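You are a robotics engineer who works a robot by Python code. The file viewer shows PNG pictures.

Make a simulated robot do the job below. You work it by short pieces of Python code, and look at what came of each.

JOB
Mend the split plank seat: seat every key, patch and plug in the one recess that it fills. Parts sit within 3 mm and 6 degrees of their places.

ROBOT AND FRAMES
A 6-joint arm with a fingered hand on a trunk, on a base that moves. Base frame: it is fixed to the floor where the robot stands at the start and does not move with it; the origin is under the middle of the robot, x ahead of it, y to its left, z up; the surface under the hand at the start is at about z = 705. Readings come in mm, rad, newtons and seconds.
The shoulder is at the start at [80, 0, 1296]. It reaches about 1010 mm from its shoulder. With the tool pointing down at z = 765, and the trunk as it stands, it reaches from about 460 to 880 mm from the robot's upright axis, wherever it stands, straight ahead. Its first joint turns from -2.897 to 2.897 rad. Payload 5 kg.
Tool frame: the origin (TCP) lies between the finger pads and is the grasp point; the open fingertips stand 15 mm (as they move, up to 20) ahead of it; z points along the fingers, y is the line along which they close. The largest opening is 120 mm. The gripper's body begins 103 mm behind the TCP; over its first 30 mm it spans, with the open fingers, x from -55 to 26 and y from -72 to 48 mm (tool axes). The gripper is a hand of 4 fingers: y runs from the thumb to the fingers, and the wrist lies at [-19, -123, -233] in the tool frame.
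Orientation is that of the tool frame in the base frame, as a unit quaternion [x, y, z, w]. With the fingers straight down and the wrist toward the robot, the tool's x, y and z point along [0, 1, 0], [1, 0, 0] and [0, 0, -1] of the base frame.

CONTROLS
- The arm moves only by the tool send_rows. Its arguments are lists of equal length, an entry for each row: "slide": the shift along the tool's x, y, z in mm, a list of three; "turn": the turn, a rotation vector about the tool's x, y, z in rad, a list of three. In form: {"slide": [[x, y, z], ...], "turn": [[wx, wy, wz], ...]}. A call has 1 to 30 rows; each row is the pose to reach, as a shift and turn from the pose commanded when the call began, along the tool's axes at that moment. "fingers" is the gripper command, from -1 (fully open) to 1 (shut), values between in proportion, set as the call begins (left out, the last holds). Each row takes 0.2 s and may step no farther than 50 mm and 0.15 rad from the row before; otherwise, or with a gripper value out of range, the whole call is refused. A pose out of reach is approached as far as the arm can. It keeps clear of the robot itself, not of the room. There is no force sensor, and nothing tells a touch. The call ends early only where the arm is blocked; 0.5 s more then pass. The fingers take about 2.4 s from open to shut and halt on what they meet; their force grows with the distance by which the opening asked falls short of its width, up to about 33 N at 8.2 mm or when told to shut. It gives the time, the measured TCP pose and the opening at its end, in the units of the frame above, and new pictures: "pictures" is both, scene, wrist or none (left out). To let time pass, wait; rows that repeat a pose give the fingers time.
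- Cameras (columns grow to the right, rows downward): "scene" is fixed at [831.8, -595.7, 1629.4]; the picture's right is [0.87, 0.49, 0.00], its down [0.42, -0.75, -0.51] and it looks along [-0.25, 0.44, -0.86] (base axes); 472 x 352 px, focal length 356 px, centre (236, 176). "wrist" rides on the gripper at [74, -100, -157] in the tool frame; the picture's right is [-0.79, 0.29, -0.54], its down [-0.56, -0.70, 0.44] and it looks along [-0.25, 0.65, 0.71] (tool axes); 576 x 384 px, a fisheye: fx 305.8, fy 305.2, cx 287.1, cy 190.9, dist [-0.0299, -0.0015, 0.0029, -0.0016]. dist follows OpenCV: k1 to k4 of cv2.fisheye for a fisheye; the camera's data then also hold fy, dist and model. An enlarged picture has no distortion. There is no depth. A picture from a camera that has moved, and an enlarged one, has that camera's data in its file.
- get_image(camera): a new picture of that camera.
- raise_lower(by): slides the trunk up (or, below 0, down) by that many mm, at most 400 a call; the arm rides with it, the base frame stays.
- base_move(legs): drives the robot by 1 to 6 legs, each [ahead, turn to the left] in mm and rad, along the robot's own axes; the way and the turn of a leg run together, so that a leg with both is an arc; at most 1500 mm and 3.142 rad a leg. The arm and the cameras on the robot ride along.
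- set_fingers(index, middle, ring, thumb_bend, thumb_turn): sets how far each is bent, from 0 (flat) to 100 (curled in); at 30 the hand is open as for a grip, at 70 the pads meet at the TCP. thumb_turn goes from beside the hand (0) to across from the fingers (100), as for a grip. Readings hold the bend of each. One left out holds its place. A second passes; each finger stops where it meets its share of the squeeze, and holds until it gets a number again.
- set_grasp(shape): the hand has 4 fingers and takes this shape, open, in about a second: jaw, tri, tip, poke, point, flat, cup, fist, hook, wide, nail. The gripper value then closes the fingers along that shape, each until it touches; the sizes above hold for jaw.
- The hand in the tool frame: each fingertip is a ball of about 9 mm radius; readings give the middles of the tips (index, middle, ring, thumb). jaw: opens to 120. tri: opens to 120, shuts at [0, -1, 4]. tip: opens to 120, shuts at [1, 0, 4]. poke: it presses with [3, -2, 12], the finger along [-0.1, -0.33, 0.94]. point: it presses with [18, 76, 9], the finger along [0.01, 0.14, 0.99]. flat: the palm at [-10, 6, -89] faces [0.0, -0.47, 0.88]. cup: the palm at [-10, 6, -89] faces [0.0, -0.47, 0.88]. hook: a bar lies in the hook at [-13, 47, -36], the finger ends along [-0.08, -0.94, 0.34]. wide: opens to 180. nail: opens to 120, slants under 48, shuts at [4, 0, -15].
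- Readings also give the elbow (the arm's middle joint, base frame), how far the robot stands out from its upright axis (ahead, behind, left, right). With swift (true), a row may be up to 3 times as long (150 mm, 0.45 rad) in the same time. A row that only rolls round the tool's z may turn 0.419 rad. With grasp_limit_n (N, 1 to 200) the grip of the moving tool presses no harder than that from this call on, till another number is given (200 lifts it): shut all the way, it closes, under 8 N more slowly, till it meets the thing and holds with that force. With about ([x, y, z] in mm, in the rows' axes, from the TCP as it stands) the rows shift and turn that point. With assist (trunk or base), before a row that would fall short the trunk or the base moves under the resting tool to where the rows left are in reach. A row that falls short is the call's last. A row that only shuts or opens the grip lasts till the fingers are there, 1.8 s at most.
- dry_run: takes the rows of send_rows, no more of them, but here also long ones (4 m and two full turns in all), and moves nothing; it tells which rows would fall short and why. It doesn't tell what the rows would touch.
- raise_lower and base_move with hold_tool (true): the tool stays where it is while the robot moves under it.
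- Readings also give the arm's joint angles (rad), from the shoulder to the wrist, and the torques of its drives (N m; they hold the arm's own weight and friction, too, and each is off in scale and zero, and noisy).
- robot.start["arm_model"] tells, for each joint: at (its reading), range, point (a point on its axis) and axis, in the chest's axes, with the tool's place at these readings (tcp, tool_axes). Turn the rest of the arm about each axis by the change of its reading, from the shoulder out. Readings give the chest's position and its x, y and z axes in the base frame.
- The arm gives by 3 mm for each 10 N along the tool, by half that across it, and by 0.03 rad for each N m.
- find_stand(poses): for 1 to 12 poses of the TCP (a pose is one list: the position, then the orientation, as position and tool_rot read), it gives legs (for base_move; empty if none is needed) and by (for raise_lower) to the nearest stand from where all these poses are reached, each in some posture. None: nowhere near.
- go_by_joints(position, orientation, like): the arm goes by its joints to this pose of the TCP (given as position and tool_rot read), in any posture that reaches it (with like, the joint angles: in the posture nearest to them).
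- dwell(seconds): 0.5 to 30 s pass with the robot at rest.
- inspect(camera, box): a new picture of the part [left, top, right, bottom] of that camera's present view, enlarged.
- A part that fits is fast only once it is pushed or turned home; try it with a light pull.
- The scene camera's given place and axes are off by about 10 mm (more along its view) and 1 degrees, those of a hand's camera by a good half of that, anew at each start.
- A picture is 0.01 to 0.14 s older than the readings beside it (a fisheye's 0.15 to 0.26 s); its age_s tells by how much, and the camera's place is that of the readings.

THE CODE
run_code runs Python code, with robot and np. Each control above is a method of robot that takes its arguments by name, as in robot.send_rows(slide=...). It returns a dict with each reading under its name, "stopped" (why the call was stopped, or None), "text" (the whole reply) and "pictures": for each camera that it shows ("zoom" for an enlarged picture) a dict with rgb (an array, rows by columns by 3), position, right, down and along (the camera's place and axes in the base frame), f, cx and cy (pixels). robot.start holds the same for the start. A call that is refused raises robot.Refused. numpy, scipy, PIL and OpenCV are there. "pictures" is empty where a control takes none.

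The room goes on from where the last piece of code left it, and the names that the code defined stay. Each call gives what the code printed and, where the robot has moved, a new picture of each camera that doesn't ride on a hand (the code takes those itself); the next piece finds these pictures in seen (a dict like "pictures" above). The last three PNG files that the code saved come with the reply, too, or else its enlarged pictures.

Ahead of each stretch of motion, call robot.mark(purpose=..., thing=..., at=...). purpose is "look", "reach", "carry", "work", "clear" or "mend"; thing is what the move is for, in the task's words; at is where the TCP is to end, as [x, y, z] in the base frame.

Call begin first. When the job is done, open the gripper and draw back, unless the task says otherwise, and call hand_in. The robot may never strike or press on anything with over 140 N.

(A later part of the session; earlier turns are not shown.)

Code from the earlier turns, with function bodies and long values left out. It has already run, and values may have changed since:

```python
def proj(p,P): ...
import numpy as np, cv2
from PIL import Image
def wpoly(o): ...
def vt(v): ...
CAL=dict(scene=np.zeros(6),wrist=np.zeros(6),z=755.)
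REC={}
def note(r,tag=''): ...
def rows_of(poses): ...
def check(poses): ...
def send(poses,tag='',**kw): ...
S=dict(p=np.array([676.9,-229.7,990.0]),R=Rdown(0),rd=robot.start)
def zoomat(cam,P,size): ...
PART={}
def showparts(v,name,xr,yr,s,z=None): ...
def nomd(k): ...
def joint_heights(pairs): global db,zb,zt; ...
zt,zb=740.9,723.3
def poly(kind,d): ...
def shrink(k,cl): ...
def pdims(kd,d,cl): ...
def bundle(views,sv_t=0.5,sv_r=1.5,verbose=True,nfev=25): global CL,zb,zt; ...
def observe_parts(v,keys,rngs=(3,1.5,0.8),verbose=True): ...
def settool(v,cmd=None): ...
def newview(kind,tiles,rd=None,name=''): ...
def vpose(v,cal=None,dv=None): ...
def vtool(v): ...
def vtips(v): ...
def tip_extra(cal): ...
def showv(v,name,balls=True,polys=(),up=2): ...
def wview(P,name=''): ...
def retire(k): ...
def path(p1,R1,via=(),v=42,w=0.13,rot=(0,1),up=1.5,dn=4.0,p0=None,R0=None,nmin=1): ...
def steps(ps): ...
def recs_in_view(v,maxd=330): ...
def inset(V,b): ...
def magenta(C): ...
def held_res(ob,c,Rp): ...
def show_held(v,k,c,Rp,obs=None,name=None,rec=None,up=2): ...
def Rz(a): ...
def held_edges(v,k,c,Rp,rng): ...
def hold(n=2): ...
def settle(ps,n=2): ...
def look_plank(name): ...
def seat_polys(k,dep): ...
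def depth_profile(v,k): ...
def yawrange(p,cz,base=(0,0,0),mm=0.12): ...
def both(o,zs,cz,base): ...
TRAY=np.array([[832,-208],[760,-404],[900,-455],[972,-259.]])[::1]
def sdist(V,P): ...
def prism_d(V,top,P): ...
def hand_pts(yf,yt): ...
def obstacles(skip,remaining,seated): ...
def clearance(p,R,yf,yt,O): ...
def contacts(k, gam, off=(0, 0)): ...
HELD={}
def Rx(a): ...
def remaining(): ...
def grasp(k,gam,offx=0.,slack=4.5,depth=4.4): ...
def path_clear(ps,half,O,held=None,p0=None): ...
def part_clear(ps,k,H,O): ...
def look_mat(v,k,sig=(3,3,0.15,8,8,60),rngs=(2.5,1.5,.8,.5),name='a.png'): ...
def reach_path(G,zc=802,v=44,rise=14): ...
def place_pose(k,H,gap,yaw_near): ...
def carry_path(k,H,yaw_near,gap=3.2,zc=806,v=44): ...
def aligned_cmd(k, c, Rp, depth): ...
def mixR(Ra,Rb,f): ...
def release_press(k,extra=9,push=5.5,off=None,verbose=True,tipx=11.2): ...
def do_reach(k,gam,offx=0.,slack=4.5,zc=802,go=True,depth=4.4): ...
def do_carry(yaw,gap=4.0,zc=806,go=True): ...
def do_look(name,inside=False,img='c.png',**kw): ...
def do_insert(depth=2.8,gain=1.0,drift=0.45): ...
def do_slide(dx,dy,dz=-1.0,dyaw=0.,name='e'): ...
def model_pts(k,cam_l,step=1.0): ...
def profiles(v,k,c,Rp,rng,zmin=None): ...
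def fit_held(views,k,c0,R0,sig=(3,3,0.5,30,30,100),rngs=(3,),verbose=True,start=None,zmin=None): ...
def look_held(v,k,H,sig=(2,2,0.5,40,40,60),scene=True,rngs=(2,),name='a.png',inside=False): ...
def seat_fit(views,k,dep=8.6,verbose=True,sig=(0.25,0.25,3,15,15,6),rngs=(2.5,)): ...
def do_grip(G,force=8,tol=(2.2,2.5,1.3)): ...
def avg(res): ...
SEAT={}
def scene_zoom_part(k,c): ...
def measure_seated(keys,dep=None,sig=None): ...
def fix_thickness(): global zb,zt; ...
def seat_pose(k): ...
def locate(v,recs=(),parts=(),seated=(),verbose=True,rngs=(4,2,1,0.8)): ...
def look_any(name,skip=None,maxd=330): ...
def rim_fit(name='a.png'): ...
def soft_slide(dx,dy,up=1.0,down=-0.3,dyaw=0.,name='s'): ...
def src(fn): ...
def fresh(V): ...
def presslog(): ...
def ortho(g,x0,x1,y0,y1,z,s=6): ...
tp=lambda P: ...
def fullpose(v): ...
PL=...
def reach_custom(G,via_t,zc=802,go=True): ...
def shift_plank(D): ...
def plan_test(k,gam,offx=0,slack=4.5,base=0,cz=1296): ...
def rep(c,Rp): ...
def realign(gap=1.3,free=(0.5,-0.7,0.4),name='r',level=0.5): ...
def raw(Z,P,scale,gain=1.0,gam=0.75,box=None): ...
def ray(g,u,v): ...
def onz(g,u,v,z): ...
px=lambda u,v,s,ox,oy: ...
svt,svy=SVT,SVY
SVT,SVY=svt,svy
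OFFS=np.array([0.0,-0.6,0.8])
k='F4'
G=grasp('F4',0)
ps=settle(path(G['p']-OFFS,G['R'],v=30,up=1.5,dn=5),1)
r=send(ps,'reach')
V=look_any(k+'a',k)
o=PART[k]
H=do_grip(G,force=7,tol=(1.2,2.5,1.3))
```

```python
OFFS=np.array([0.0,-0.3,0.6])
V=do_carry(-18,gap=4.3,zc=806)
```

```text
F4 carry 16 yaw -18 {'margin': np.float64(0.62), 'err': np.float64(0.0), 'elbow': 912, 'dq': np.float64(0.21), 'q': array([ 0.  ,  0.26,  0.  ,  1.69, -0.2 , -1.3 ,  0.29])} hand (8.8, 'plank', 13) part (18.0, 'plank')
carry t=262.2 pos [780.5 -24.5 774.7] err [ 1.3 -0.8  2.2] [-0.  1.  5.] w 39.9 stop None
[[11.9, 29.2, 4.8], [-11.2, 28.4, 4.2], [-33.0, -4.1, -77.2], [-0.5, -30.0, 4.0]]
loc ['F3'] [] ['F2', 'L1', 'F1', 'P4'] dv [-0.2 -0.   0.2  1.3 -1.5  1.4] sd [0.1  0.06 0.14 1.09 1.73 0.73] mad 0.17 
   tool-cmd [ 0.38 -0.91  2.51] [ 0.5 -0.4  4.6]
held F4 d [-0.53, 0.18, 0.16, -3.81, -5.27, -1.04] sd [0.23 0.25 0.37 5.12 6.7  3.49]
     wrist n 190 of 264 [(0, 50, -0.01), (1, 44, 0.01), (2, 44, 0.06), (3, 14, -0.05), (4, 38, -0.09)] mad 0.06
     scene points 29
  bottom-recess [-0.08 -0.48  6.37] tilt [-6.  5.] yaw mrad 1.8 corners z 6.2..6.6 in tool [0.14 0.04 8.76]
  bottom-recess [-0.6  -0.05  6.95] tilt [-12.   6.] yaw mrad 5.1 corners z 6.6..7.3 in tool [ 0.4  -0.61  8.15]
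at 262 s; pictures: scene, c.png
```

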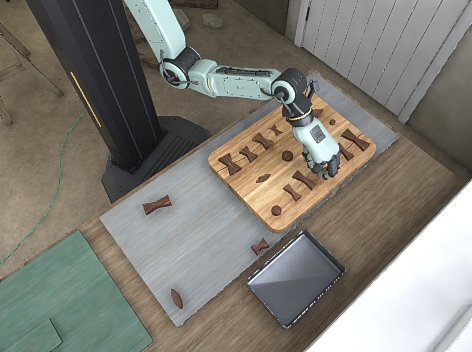

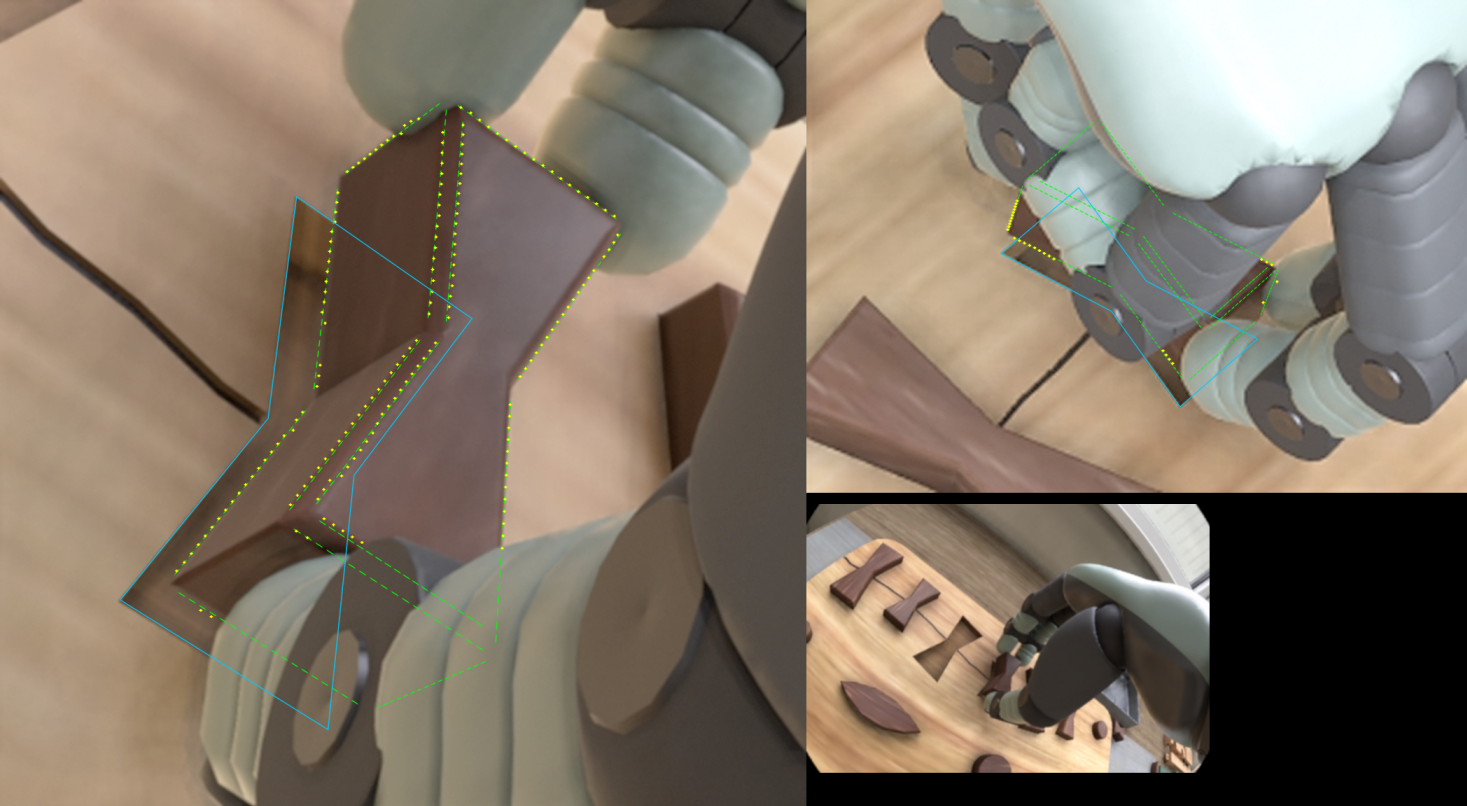

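```python
o=REC['F4']; print(HELD['c']-[o['x'],o['y'],0])
OFFS=np.array([0.1,-0.9,0.9])
V=do_insert(drift=0.5,depth=2.7)
```

```text
[ -0.59359832  -0.08061612 766.74997226]
  shift [ 0.8   0.04 -6.03] [ 6.2 10.5 -4.4] gap 6.8
insert t=264.1 pos [781.8 -23.6 764.6] err [1.8 0.1 0.8] [-1. -3.  6.] w 37.5 stop None
[[10.3, 27.1, 5.0], [-11.3, 27.8, 5.1], [-33.1, -5.2, -78.2], [-0.5, -30.0, 4.0]]
loc ['F3'] [] ['F2', 'L1', 'F1', 'P4'] dv [-0.3 -0.8 -0.1  1.3 -1.2  1.8] sd [0.09 0.05 0.14 1.06 1.67 0.73] mad 0.17 
   tool-cmd [ 1.02 -0.65  1.79] [ 1.7 -4.6  8.7]
held F4 d [-0.51, 0.19, -0.06, -13.89, 12.57, -13.63] sd [ 0.35  0.41  0.55 10.3   7.26  3.66]
     wrist n 145 of 201 [(0, 50, 0.01), (2, 43, 0.05), (3, 12, -0.03), (4, 40, -0.04)] mad 0.07
     scene points 14
  bottom-recess [ 0.2   0.36 -2.67] tilt [ 9. 13.] yaw mrad -9.5 corners z -2.9..-2.4 in tool [ 0.38 -1.03  8.32]
  bottom-recess [-0.13  1.15 -1.9 ] tilt [-1. -1.] yaw mrad -7.2 corners z -1.9..-1.9 in tool [ 0.89 -1.61  7.53]
at 264 s; pictures: scene, a.png
```

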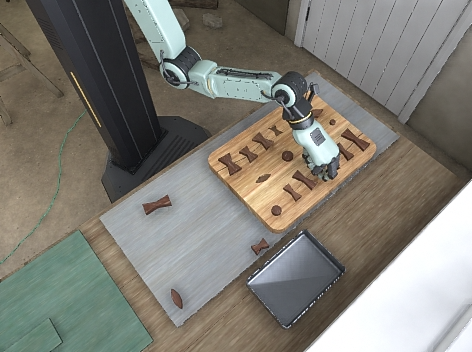

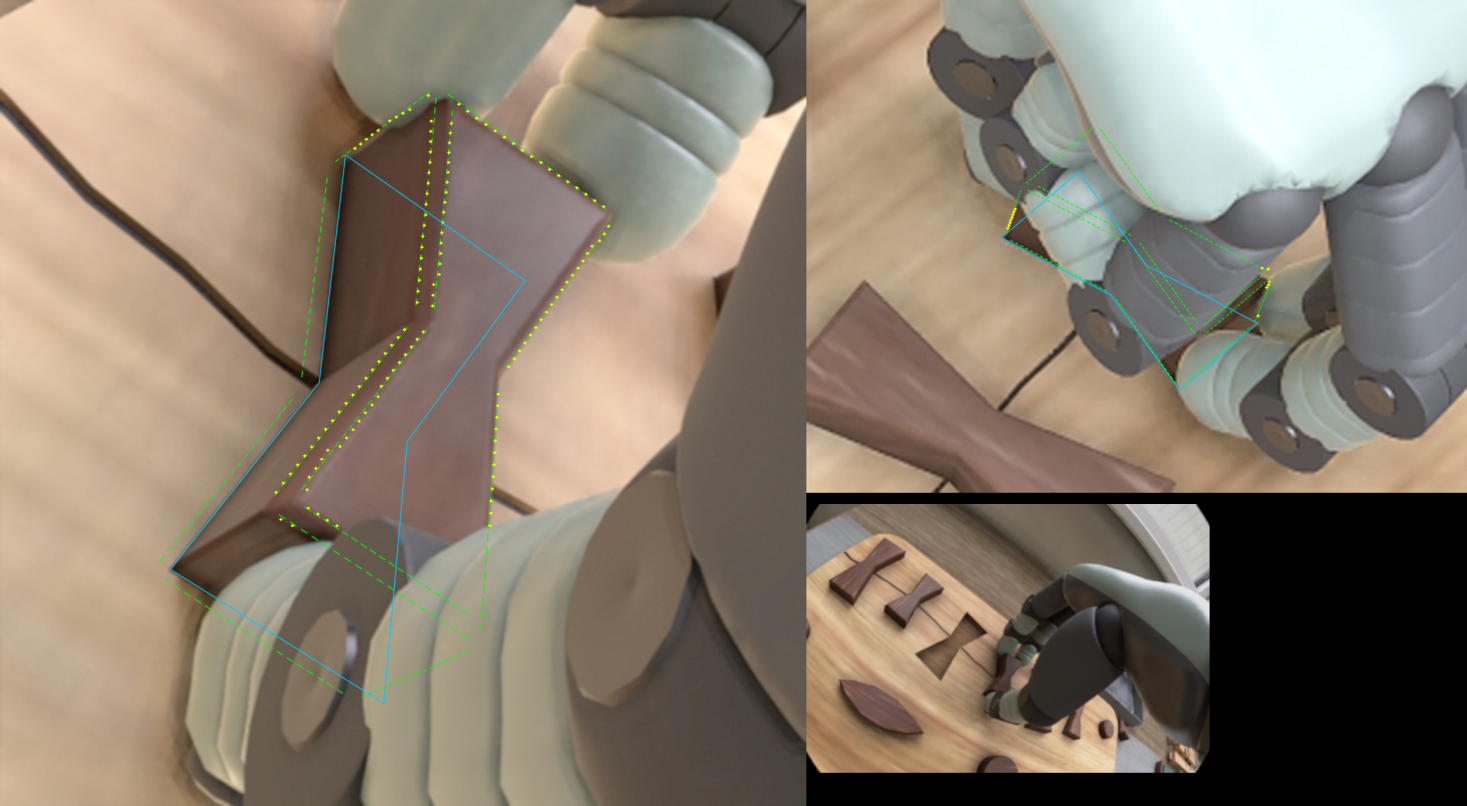

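```python
V=release_press('F4',extra=11,dz0=-0.3)
```

```text
[ 0.3  0.3  6.3 14.4 14.6 14.   4.3  4.5  3.   2.   0. ] {'margin': np.float64(0.59), 'err': np.float64(0.0), 'elbow': 906, 'dq': np.float64(0.05), 'q': array([ 0.01,  0.21,  0.  ,  1.77, -0.17, -1.39,  0.27])}
press t=267.5 pos [745.8 -25.  775.2] err [ 1.2 -0.7  4.9] [-2. -8.  9.] w 48.4 stop None
[[11.4, 32.3, 5.2], [-10.5, 34.3, 4.7], [-32.6, -8.4, -64.8], [0.2, -35.4, 3.7]]
loc ['F3'] [] ['P3', 'L1', 'F2', 'P4', 'P1', 'F1'] dv [-0.4  0.  -0.4  0.2 -1.3  1.1] sd [0.09 0.07 0.13 0.9  1.28 0.67] mad 0.16 
   tool-cmd [ 1.02 -1.11  5.27] [-3.1 -8.9  9.6]
held F4 d [0.06, 0.02, 0.64, 5.61, -3.16, -4.49] sd [0.19 0.16 0.28 9.83 4.47 2.93]
     wrist n 123 of 189 [(0, 23, 0.07), (2, 44, 0.14), (3, 15, -0.05), (4, 41, -0.04)] mad 0.11
  seat F4 bottom below rim 7.96 tilt [-3. -6.]
at 268 s; pictures: scene, a.png
```

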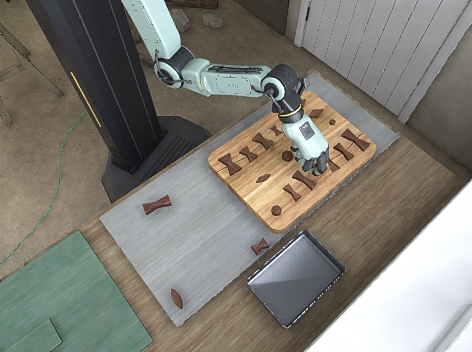

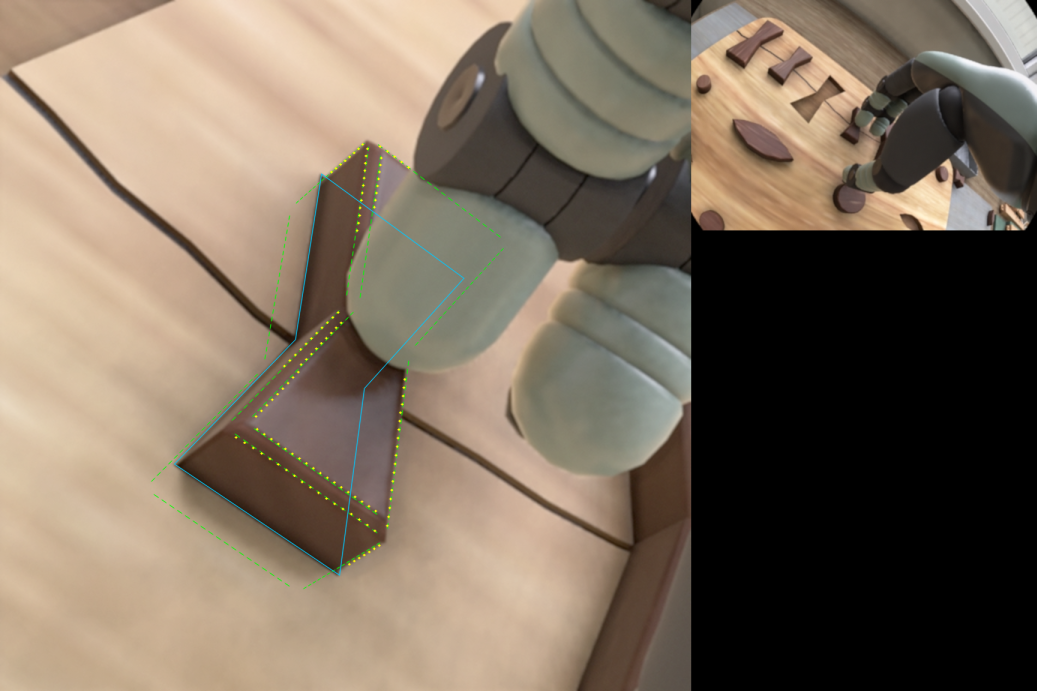

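```python
print(PART['N1'],TRAY)
Z=zoomat('scene',[PART['N1']['x']+10,PART['N1']['y']+15,735],70); g=vt(Z)[0]; im=cv2.resize(g['rgb'],None,fx=2.5,fy=2.5,interpolation=cv2.INTER_CUBIC)
for P,z,col in((PL,CAL['z'],(0,255,0)),(TRAY,744,(255,255,0)),(wpoly(PART['N1']),zt,(0,255,255))):
    uv=(proj(g,np.c_[P,np.full(len(P),z)])+.5)*2.5-.5; cv2.polylines(im,[np.int32(np.round(uv*8))],True,col,1,cv2.LINE_AA,3)
G=grasp('N1',-180,slack=4.0)
P,Rr=hand_pts(G['half'],-G['half']); uv=(proj(g,G['p']+P@G['R'].T)+.5)*2.5-.5
for u in uv: cv2.circle(im,(int(u[0]),int(u[1])),3,(255,0,0),-1)
Image.fromarray(im).save('a.png')
OFFS=np.array([0.3,-0.8,0.5])
G=do_reach('N1',-180,slack=4.0,go=False); ps=reach_path(G,802); sl,tn=rows_of(ps); print(robot.dry_run(slide=sl,turn=tn)['text'][:300])
```

```text
{'kind': 'key', 'x': np.float64(747.1436692282891), 'y': np.float64(-303.010340361028), 'a': np.float64(1.1299856792560845), 'd': [np.float64(39.750955030107114), np.float64(27.59428667900736), np.float64(12.039979817907094)]} [[ 832. -208.]
 [ 760. -404.]
 [ 900. -455.]
 [ 972. -259.]]
N1 yaw -115 w 48 21 {'margin': np.float64(0.22), 'err': np.float64(0.0), 'elbow': 906, 'dq': np.float64(0.12), 'q': array([ 0.28,  0.7 ,  0.  ,  0.85, -0.67, -1.66,  1.7 ])} clear (5.3, 'plank', 19)
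every row is in reach
fingertips at the last pose, as now bent (base frame): [[745.0, -338.0, 736.0], [724.0, -330.0, 736.0], [723.0, -280.0, 805.0], [763.0, -273.0, 735.0]]
at 268 s; pictures: scene, a.png
```

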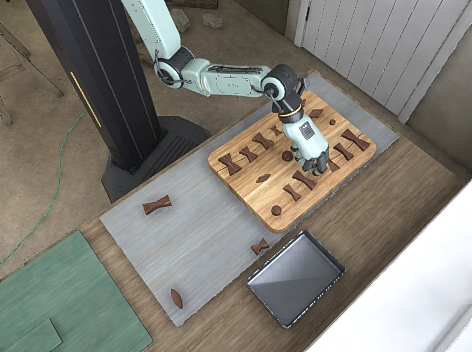

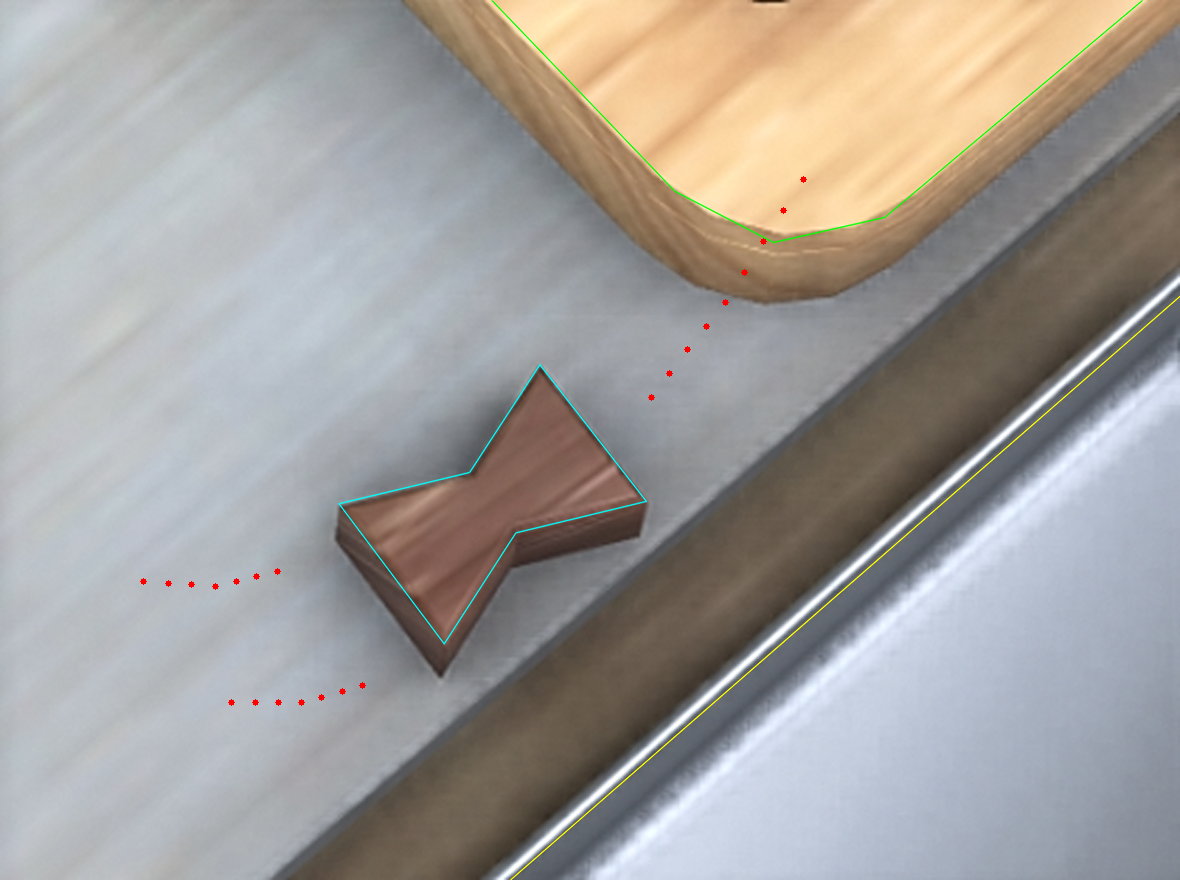

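```python
G=do_reach('N1',-180,slack=4.0)
```

```text
N1 yaw -115 w 48 21 {'margin': np.float64(0.22), 'err': np.float64(0.0), 'elbow': 906, 'dq': np.float64(0.12), 'q': array([ 0.28,  0.7 ,  0.  ,  0.85, -0.67, -1.66,  1.7 ])} clear (5.3, 'plank', 19)
reach t=271.8 pos [ 748.3 -306.7  740.9] err [ 1.8 -3.9  3.2] [-2.  3.  5.] w 47.8 stop None
no landmarks
held N1 d [0.0, -1.81, 0.07, -3.43, 5.12, 5.19] sd [0.11 0.09 0.14 4.59 4.41 3.22]
     wrist n 208 of 284 [(0, 55, -0.1), (1, 46, 0.01), (2, 44, -0.09), (3, 16, -0.11), (4, 47, -0.09)] mad 0.09
  in tool [-1.54 -1.4  12.06] tilt [5. 3.]
  off by (tool axes) [-1.54 -0.44  2.54]
at 272 s; pictures: scene, a.png
```

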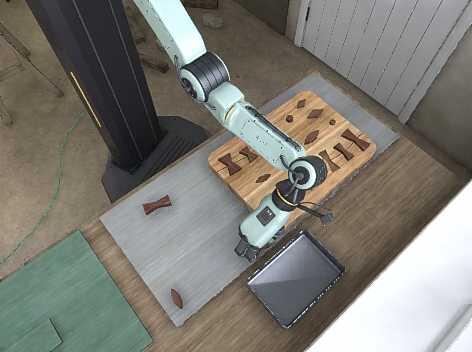

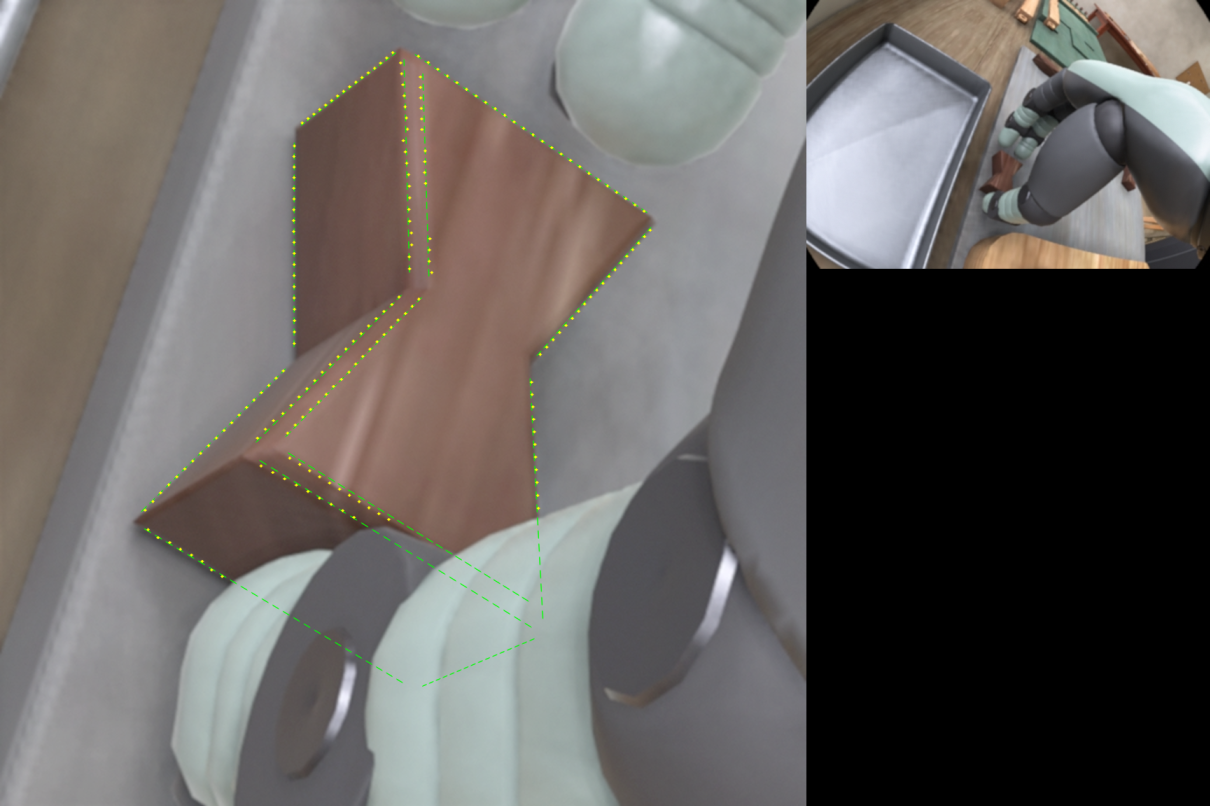

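```python
print(S['rd']['chest position'],S['rd']['joint torques'],S['rd']['joint angles'])
e=G['err']-[0,0,0.2]; t=S['p']+S['R']@e*0.85
send([(S['p']+(t-S['p'])*.5,S['R']),(t,S['R']),(t,S['R']),(t,S['R'])],'adj')
V=look_any('N1a2','N1'); c,Rp,H=look_mat(V,'N1'); G['err']=H[0]-G['want']; print(np.round(G['err'],2))
if np.abs(G['err']).max()<1.5: H=do_grip(G,force=8,tol=(2,2.5,1.6))
```

```text
[98.1, -0.3, 1295.8] [0.54, 27.46, 1.26, 6.9, -1.39, -0.02, -0.18] [0.288, 0.702, 0.0, 0.866, -0.67, -1.66, 1.688]
adj t=272.7 pos [ 746.6 -303.3  738.4] err [ 1.1 -1.3  2.7] [-3.  1.  5.] w 47.8 stop None
no landmarks
held N1 d [-0.98, -0.55, 0.07, -3.72, 3.79, 4.14] sd [0.11 0.09 0.14 4.31 4.55 3.19]
     wrist n 217 of 284 [(0, 57, -0.09), (1, 48, 0.02), (2, 46, -0.11), (3, 16, -0.05), (4, 50, -0.09)] mad 0.09
  in tool [-0.28 -0.72 10.46] tilt [4. 4.]
[-0.28  0.24  0.95]
grip t=274.2 pos [ 746.6 -303.4  738.2] err [ 1.1 -1.4  2.5] [-2.  3.  5.] w 36.3 stop None
[[10.7, 26.3, 4.8], [-10.6, 26.0, 4.8], [-32.9, -7.6, -71.9], [-0.1, -28.3, 3.2]]
no landmarks
held N1 d [-1.25, -1.48, 0.14, 8.64, 8.31, -21.8] sd [0.17 0.13 0.22 5.85 5.51 3.22]
     wrist n 193 of 284 [(0, 53, -0.05), (1, 44, -0.0), (2, 40, -0.1), (3, 14, -0.04), (4, 42, -0.08)] mad 0.09
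  in tool [-0.15  0.23 10.23] tilt [ 8. -9.]
at 274 s; pictures: scene, a.png, b.png
```

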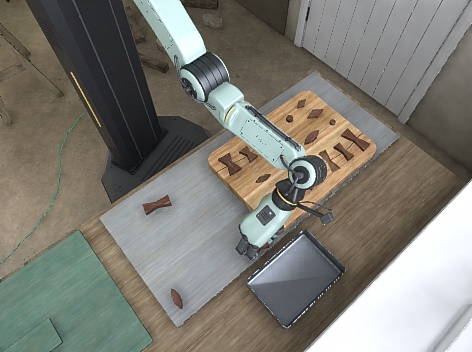

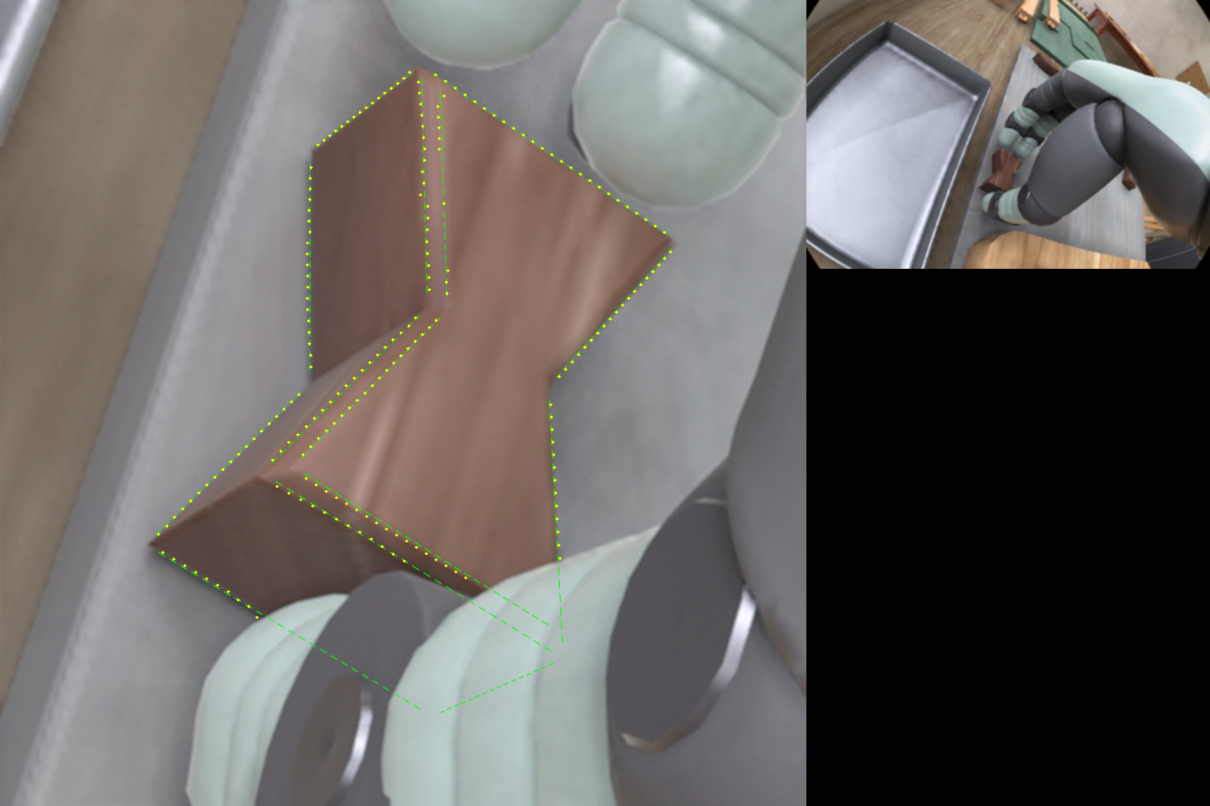

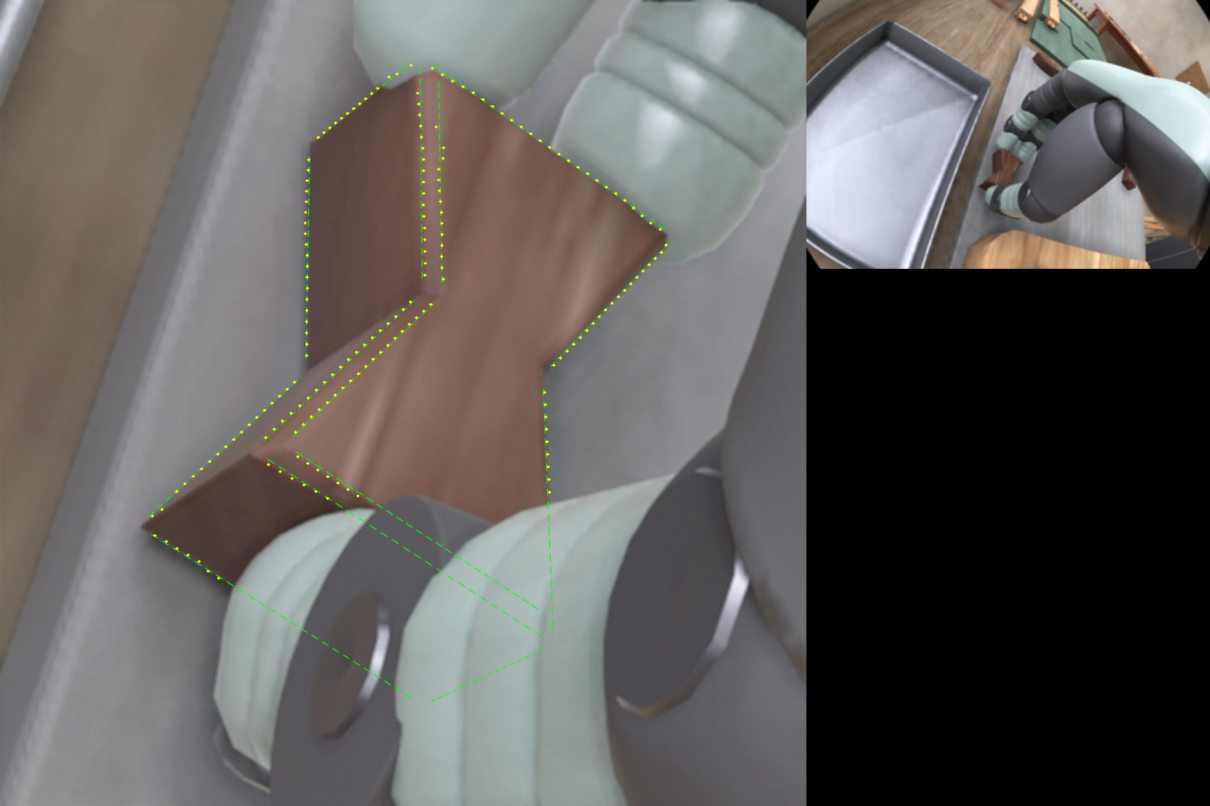

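```python
OFFS=np.array([0.7,-1.3,1.7])
do_carry(-23,gap=4.3,zc=803,go=False)
ps=carry_path('N1',HELD['H'],-23,4.3,803); sl,tn=rows_of(ps); t=robot.dry_run(slide=sl,turn=tn)['text']; print(t[:300]); assert t.startswith('every row')
V=do_carry(-23,gap=4.3,zc=803)
```

```text
N1 carry 22 yaw -22 {'margin': np.float64(0.22), 'err': np.float64(0.0), 'elbow': 887, 'dq': np.float64(0.19), 'q': array([-0.25, -0.11,  0.  ,  2.13, -0.38, -1.45,  0.57])} hand (10.0, 'plank', 19) part (16.8, 'plank')
every row is in reach
fingertips at the last pose, as now bent (base frame): [[645.0, 47.0, 771.0], [636.0, 27.0, 771.0], [594.0, 20.0, 846.0], [590.0, 57.0, 771.0]]
N1 carry 22 yaw -22 {'margin': np.float64(0.22), 'err': np.float64(0.0), 'elbow': 887, 'dq': np.float64(0.19), 'q': array([-0.25, -0.11,  0.  ,  2.13, -0.38, -1.45,  0.57])} hand (10.0, 'plank', 19) part (16.8, 'plank')
carry t=278.8 pos [616.1  48.2 773.8] err [ 0.5 -0.6  1.1] [1. 1. 1.] w 34.8 stop None
[[11.1, 26.6, 4.8], [-11.9, 25.0, 4.8], [-33.4, -5.1, -77.2], [0.4, -29.0, 3.6]]
loc ['F3'] [] ['P2', 'L1', 'N3', 'D2', 'D1', 'P1'] dv [-0.3 -0.1 -0.4 -1.6 -2.  -0.3] sd [0.14 0.14 0.17 1.1  0.62 0.64] mad 0.20 
   tool-cmd [ 0.11 -1.98  1.35] [-0.3 -0.7  0.9]
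held N1 d [-0.93, 1.08, -0.0, 23.06, -19.45, -9.67] sd [0.2  0.24 0.36 5.24 5.94 3.31]
     wrist n 195 of 284 [(0, 50, -0.02), (1, 43, -0.01), (2, 45, 0.07), (3, 16, -0.03), (4, 41, -0.12)] mad 0.07
     scene points 25
  bottom-recess [-1.32  0.57  3.95] tilt [-21. -21.] yaw mrad -10.8 corners z 3.4..4.5 in tool [ 0.51 -1.04 10.2 ]
  bottom-recess [-1.55  0.74  4.22] tilt [-19. -17.] yaw mrad -12.4 corners z 3.7..4.8 in tool [ 0.61 -1.31  9.92]
at 279 s; pictures: scene, c.png
```

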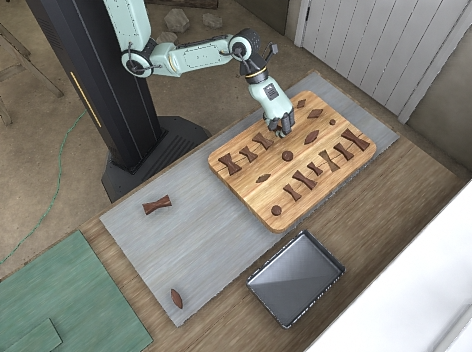

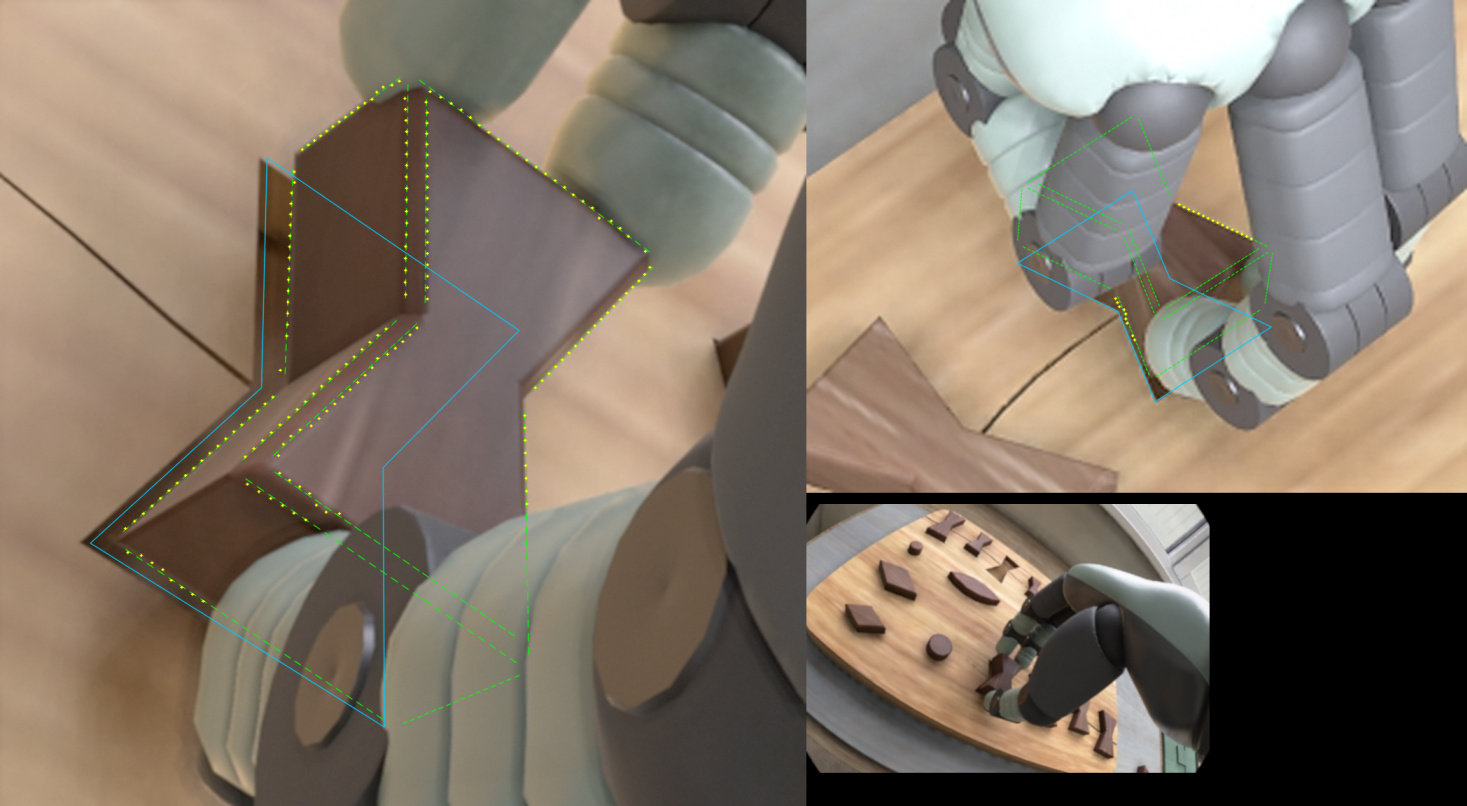

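```python
sc=vpose(S['Z'][1])[0]
for k in SEAT:
    d,Rp=SEAT[k]; c=d+[REC[k]['x'],REC[k]['y'],CAL['z']]; zt_=CAL['z']-7.85+(zt-zb)/2
    dz=zt_-c[2]; c2=c+(sc-c)*dz/(sc[2]-c[2]); SEAT[k]=(d+c2-c,Rp)
print({k:np.round(SEAT[k][0][:2],1).tolist() for k in SEAT})
t='''
def measure_seated(keys,dep=7.85):
    for k in keys:
        o=REC[k]; c0=np.array([o['x'],o['y'],CAL['z']-dep+(zt-zb)/2]); Z=scene_zoom_part(k,c0)
        c,Rp,obs=fit_held([Z],k,c0,Rz(o['a']),sig=(0.5,0.5,0.05,1,1,12),rngs=(2,),verbose=False,zmin=CAL['z']+1.5)
        n=len(obs[0]['P']) if obs else 0
        print(k,np.round(c-c0,2),'yaw %.1f'%(((np.arctan2(Rp[1,0],Rp[0,0])-o['a']+np.pi)%(2*np.pi)-np.pi)*1000),'n',n,'of',obs[0]['n'] if obs else 0)
        if obs and n>0.55*obs[0]['n']: SEAT[k]=(c-np.array([o['x'],o['y'],CAL['z']]),Rp)
'''
open('lib18.py','a').write(t); exec(t)
V=do_look('N1c2')
ZW,ZS=S['Z']; o=REC['N1']; Rc=np.c_[wpoly(o),np.full(6,CAL['z'])]
a,gw=raw(ZW,[(Rc,(0,200,255))],3,1.3); print(np.round(proj(gw,Rc)*3))
Image.fromarray(a[100:1500,100:1100]).save('a.png')
```

```text
{'P2': [0.0, 0.2], 'N4': [-0.2, 0.5], 'P3': [-0.0, -0.3], 'N3': [-0.1, 0.5], 'P4': [-0.1, -0.1], 'F1': [-0.3, -0.1], 'F5': [-0.0, -0.1], 'P1': [0.4, -0.3], 'F2': [-0.3, -0.0], 'L1': [0.1, 0.1], 'N2': [-0.1, -0.0], 'D1': [0.4, 0.3], 'F6': [-0.3, 0.0], 'D2': [0.4, 0.1]}
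loc ['F3'] [] ['P2', 'L1', 'N3', 'D2', 'D1', 'P1'] dv [ 0.  -0.6  0.1  0.1  0.9  0.8] sd [0.14 0.14 0.16 1.08 0.6  0.67] mad 0.13 
   tool-cmd [ 0.41 -2.39  1.88] [1.4 2.2 1.9]
held N1 d [0.08, -0.05, -0.04, 3.53, -0.74, 1.3] sd [0.2  0.24 0.36 5.21 5.96 3.27]
     wrist n 194 of 284 [(0, 50, -0.01), (1, 43, -0.01), (2, 45, 0.07), (3, 15, -0.02), (4, 41, -0.12)] mad 0.06
     scene points 25
  bottom-recess [-1.18  0.31  4.66] tilt [-18. -23.] yaw mrad -9.8 corners z 4.1..5.2 in tool [ 0.58 -1.16 10.02]
  bottom-recess [-1.39  0.33  4.78] tilt [-14. -16.] yaw mrad -12.5 corners z 4.4..5.2 in tool [ 0.6  -1.36  9.89]
[[1098.  714.]
 [ 558.  344.]
 [ 544.  838.]
 [ 175. 1172.]
 [ 805. 1566.]
 [ 805. 1009.]]
at 279 s; pictures: c.png, a.png
```

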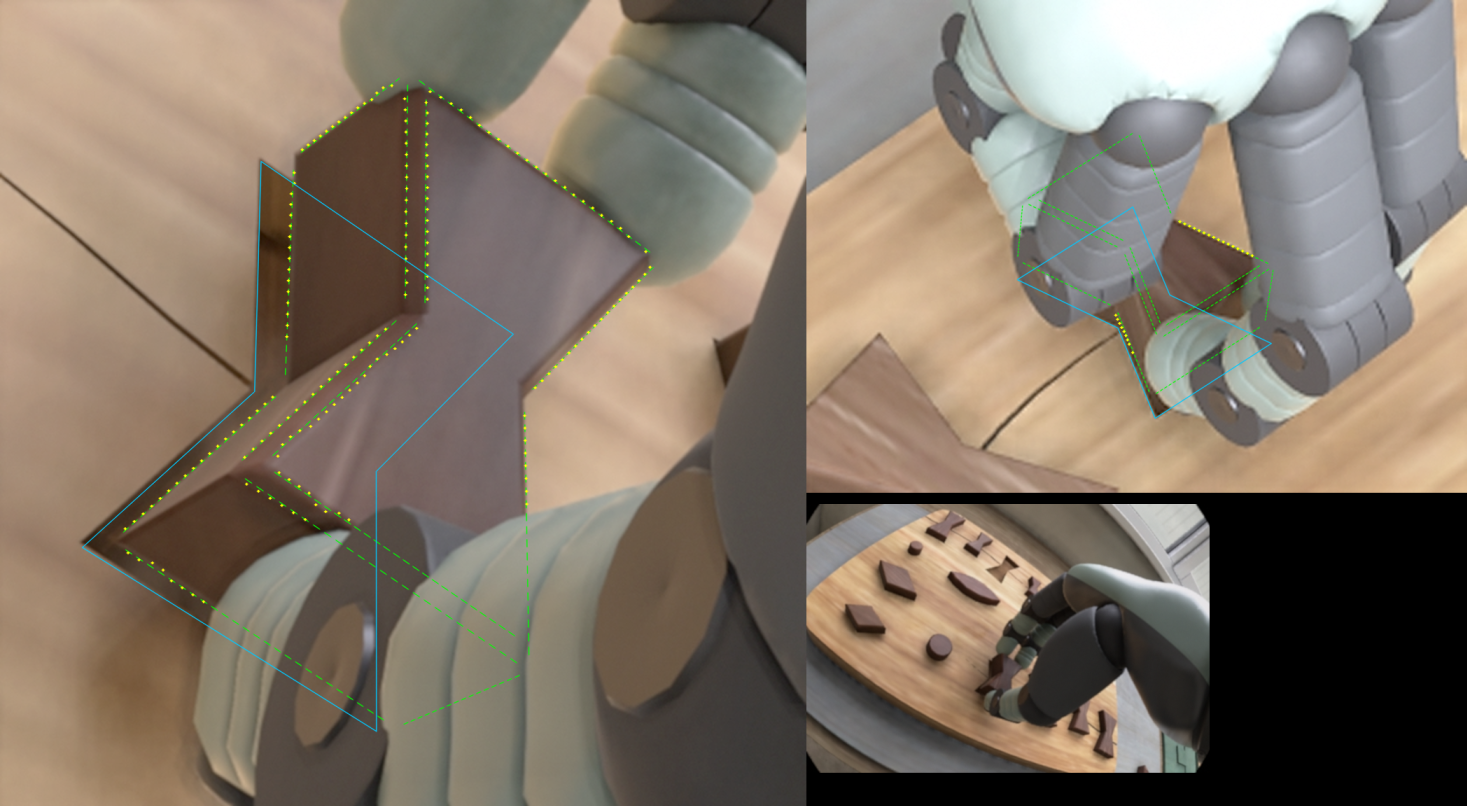

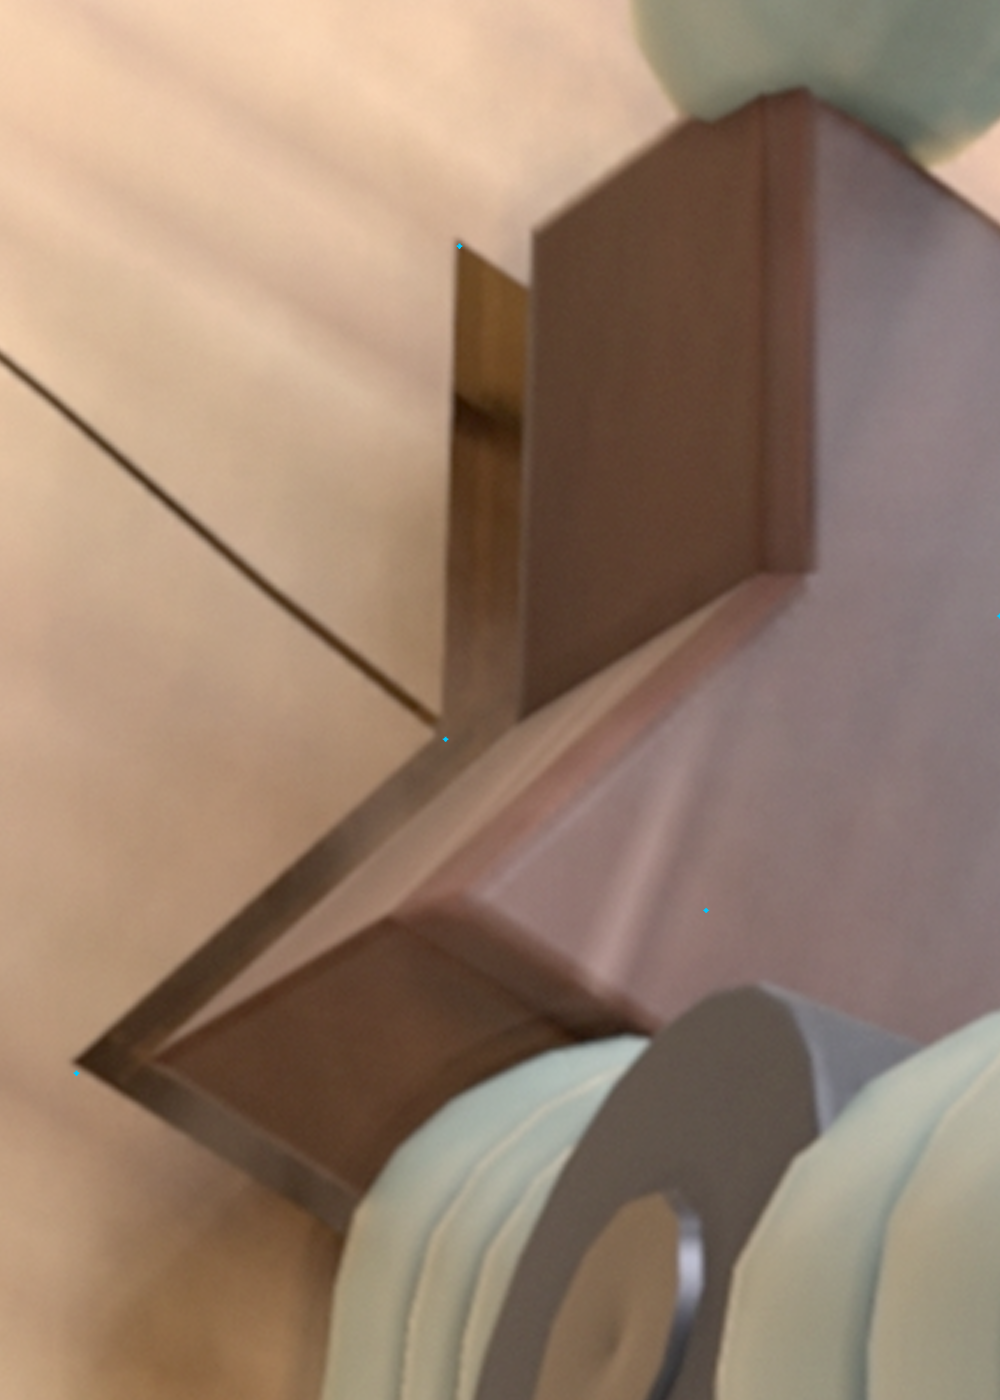

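```python
dl=np.mean([onz(gw,*px(u,v,3,100,100),CAL['z'])-Rc[i] for (u,v),i in(((456,238),1),((442,730),2),((72,1061),3))],0); print(dl)
HELD['c']=HELD['c']-dl*0.8; print(HELD['c']-[o['x'],o['y'],0])
HELD['Rp']=mixR(Rz(np.arctan2(HELD['Rp'][1,0],HELD['Rp'][0,0])),HELD['Rp'],0.7)
OFFS=np.array([0.6,-1.4,1.6])
V=do_insert(drift=0.45,depth=2.8)
```

```text
[0.35200786 0.14996887 0.        ]
[ -1.75773575   0.05031373 764.6695662 ]
  shift [ 1.73 -0.39 -4.65] [-12.2  10.1  11.9] gap 4.8
insert t=281.1 pos [618.6  48.  767.6] err [ 1.3 -0.4  2.3] [-2.  3.  8.] w 36.1 stop None
[[11.1, 26.6, 4.8], [-11.9, 25.0, 4.8], [-33.4, -5.1, -77.2], [1.2, -29.3, 3.0]]
loc ['F3'] [] ['P2', 'L1', 'N3', 'D2', 'D1', 'P1'] dv [ 0.2 -1.2 -0.2 -0.  -0.2 -1.7] sd [0.14 0.13 0.15 1.04 0.58 0.64] mad 0.12 
   tool-cmd [ 0.96 -2.09  2.07] [-2.   3.7  6.6]
held N1 d [-0.01, -0.1, -0.03, -8.21, -3.66, -6.63] sd [0.28 0.35 0.47 7.14 6.87 3.41]
     wrist n 148 of 216 [(0, 48, 0.01), (2, 45, 0.14), (3, 13, 0.0), (4, 42, -0.11)] mad 0.07
     scene points 19
  bottom-recess [ 0.73 -0.25 -2.54] tilt [-6.  6.] yaw mrad -1.8 corners z -2.8..-2.3 in tool [ 0.5  -1.29  9.94]
  bottom-recess [ 0.36 -0.   -2.08] tilt [-0.  9.] yaw mrad -0.5 corners z -2.3..-1.9 in tool [ 0.63 -1.67  9.47]
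at 281 s; pictures: scene, a.png
```

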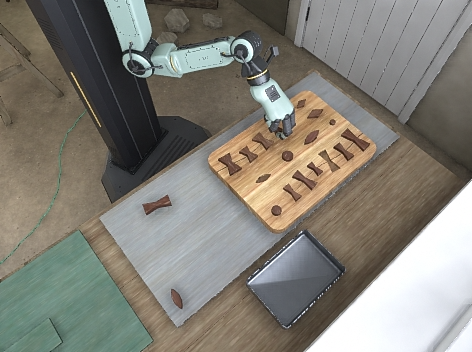

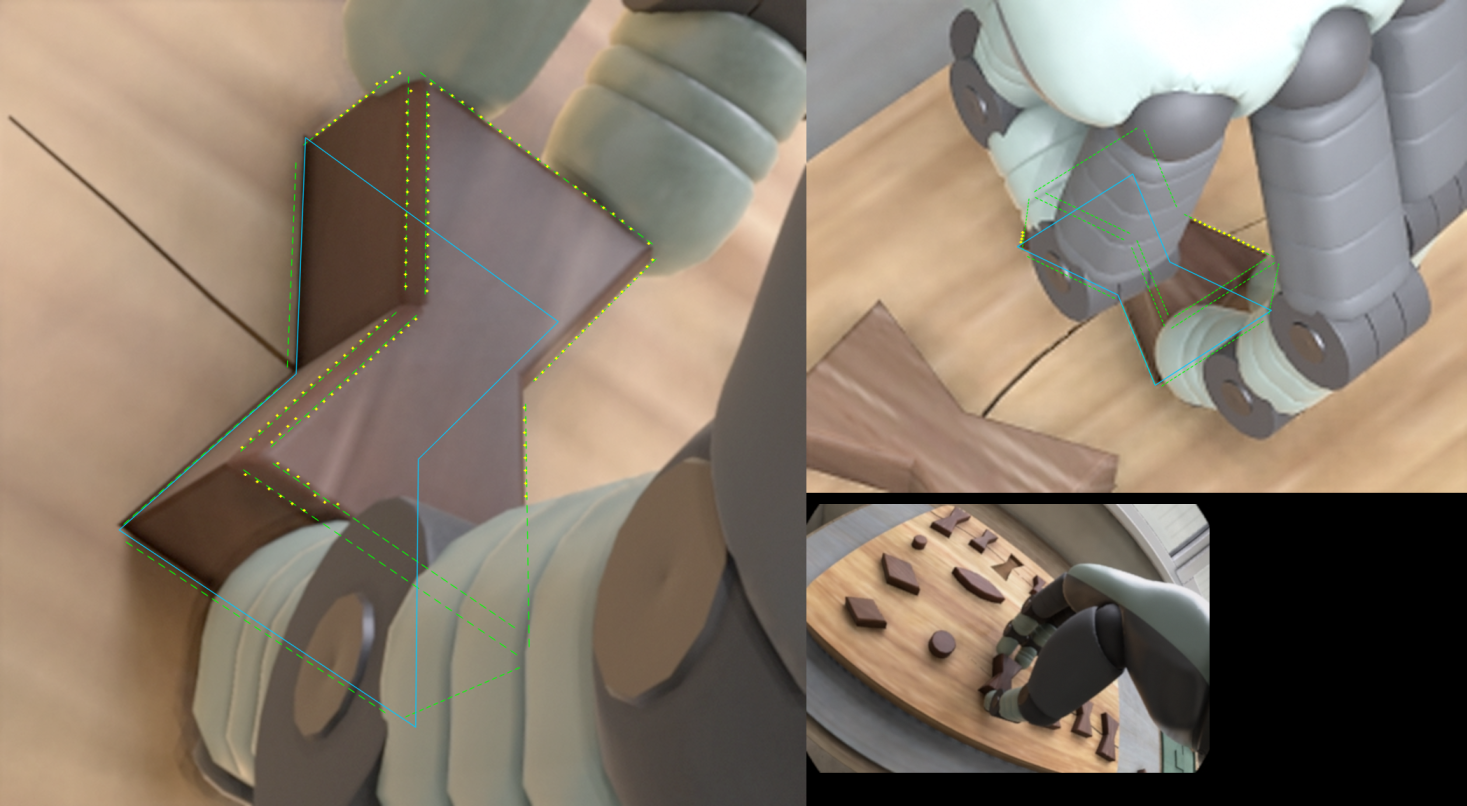

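```python
V=release_press('N1',extra=11,dz0=-0.7,push=6.0)
```

```text
[ 0.7  0.3  6.1 14.1 14.4 13.7  4.2  4.5  3.   2.5  0. ] {'margin': np.float64(0.35), 'err': np.float64(0.0), 'elbow': 887, 'dq': np.float64(0.05), 'q': array([-0.25, -0.15,  0.  ,  2.19, -0.35, -1.51,  0.55])}
press t=284.6 pos [582.3  49.  775.1] err [ 0.2 -1.4  5.4] [-2. -9.  5.] w 46.7 stop None
[[11.0, 31.6, 4.7], [-11.1, 32.7, 4.8], [-33.4, -8.0, -65.1], [0.3, -34.0, 4.0]]
loc ['F3'] [] ['P2', 'D2', 'L1', 'D1', 'N4', 'P1'] dv [ 0.4 -0.4 -0.7 -1.8  0.3  0.8] sd [0.17 0.15 0.17 0.94 0.48 0.66] mad 0.11 
   tool-cmd [ 0.77 -1.64  5.66] [-4.3 -8.4  6. ]
held N1 d [0.34, 0.35, 0.8, 4.4, 1.61, -7.64] sd [0.18 0.16 0.28 9.09 4.58 2.77]
     wrist n 165 of 232 [(0, 44, -0.02), (2, 53, 0.14), (3, 24, -0.05), (4, 44, -0.01)] mad 0.11
  seat N1 bottom below rim 7.80 tilt [ 2. -4.]
at 285 s; pictures: scene, a.png
```

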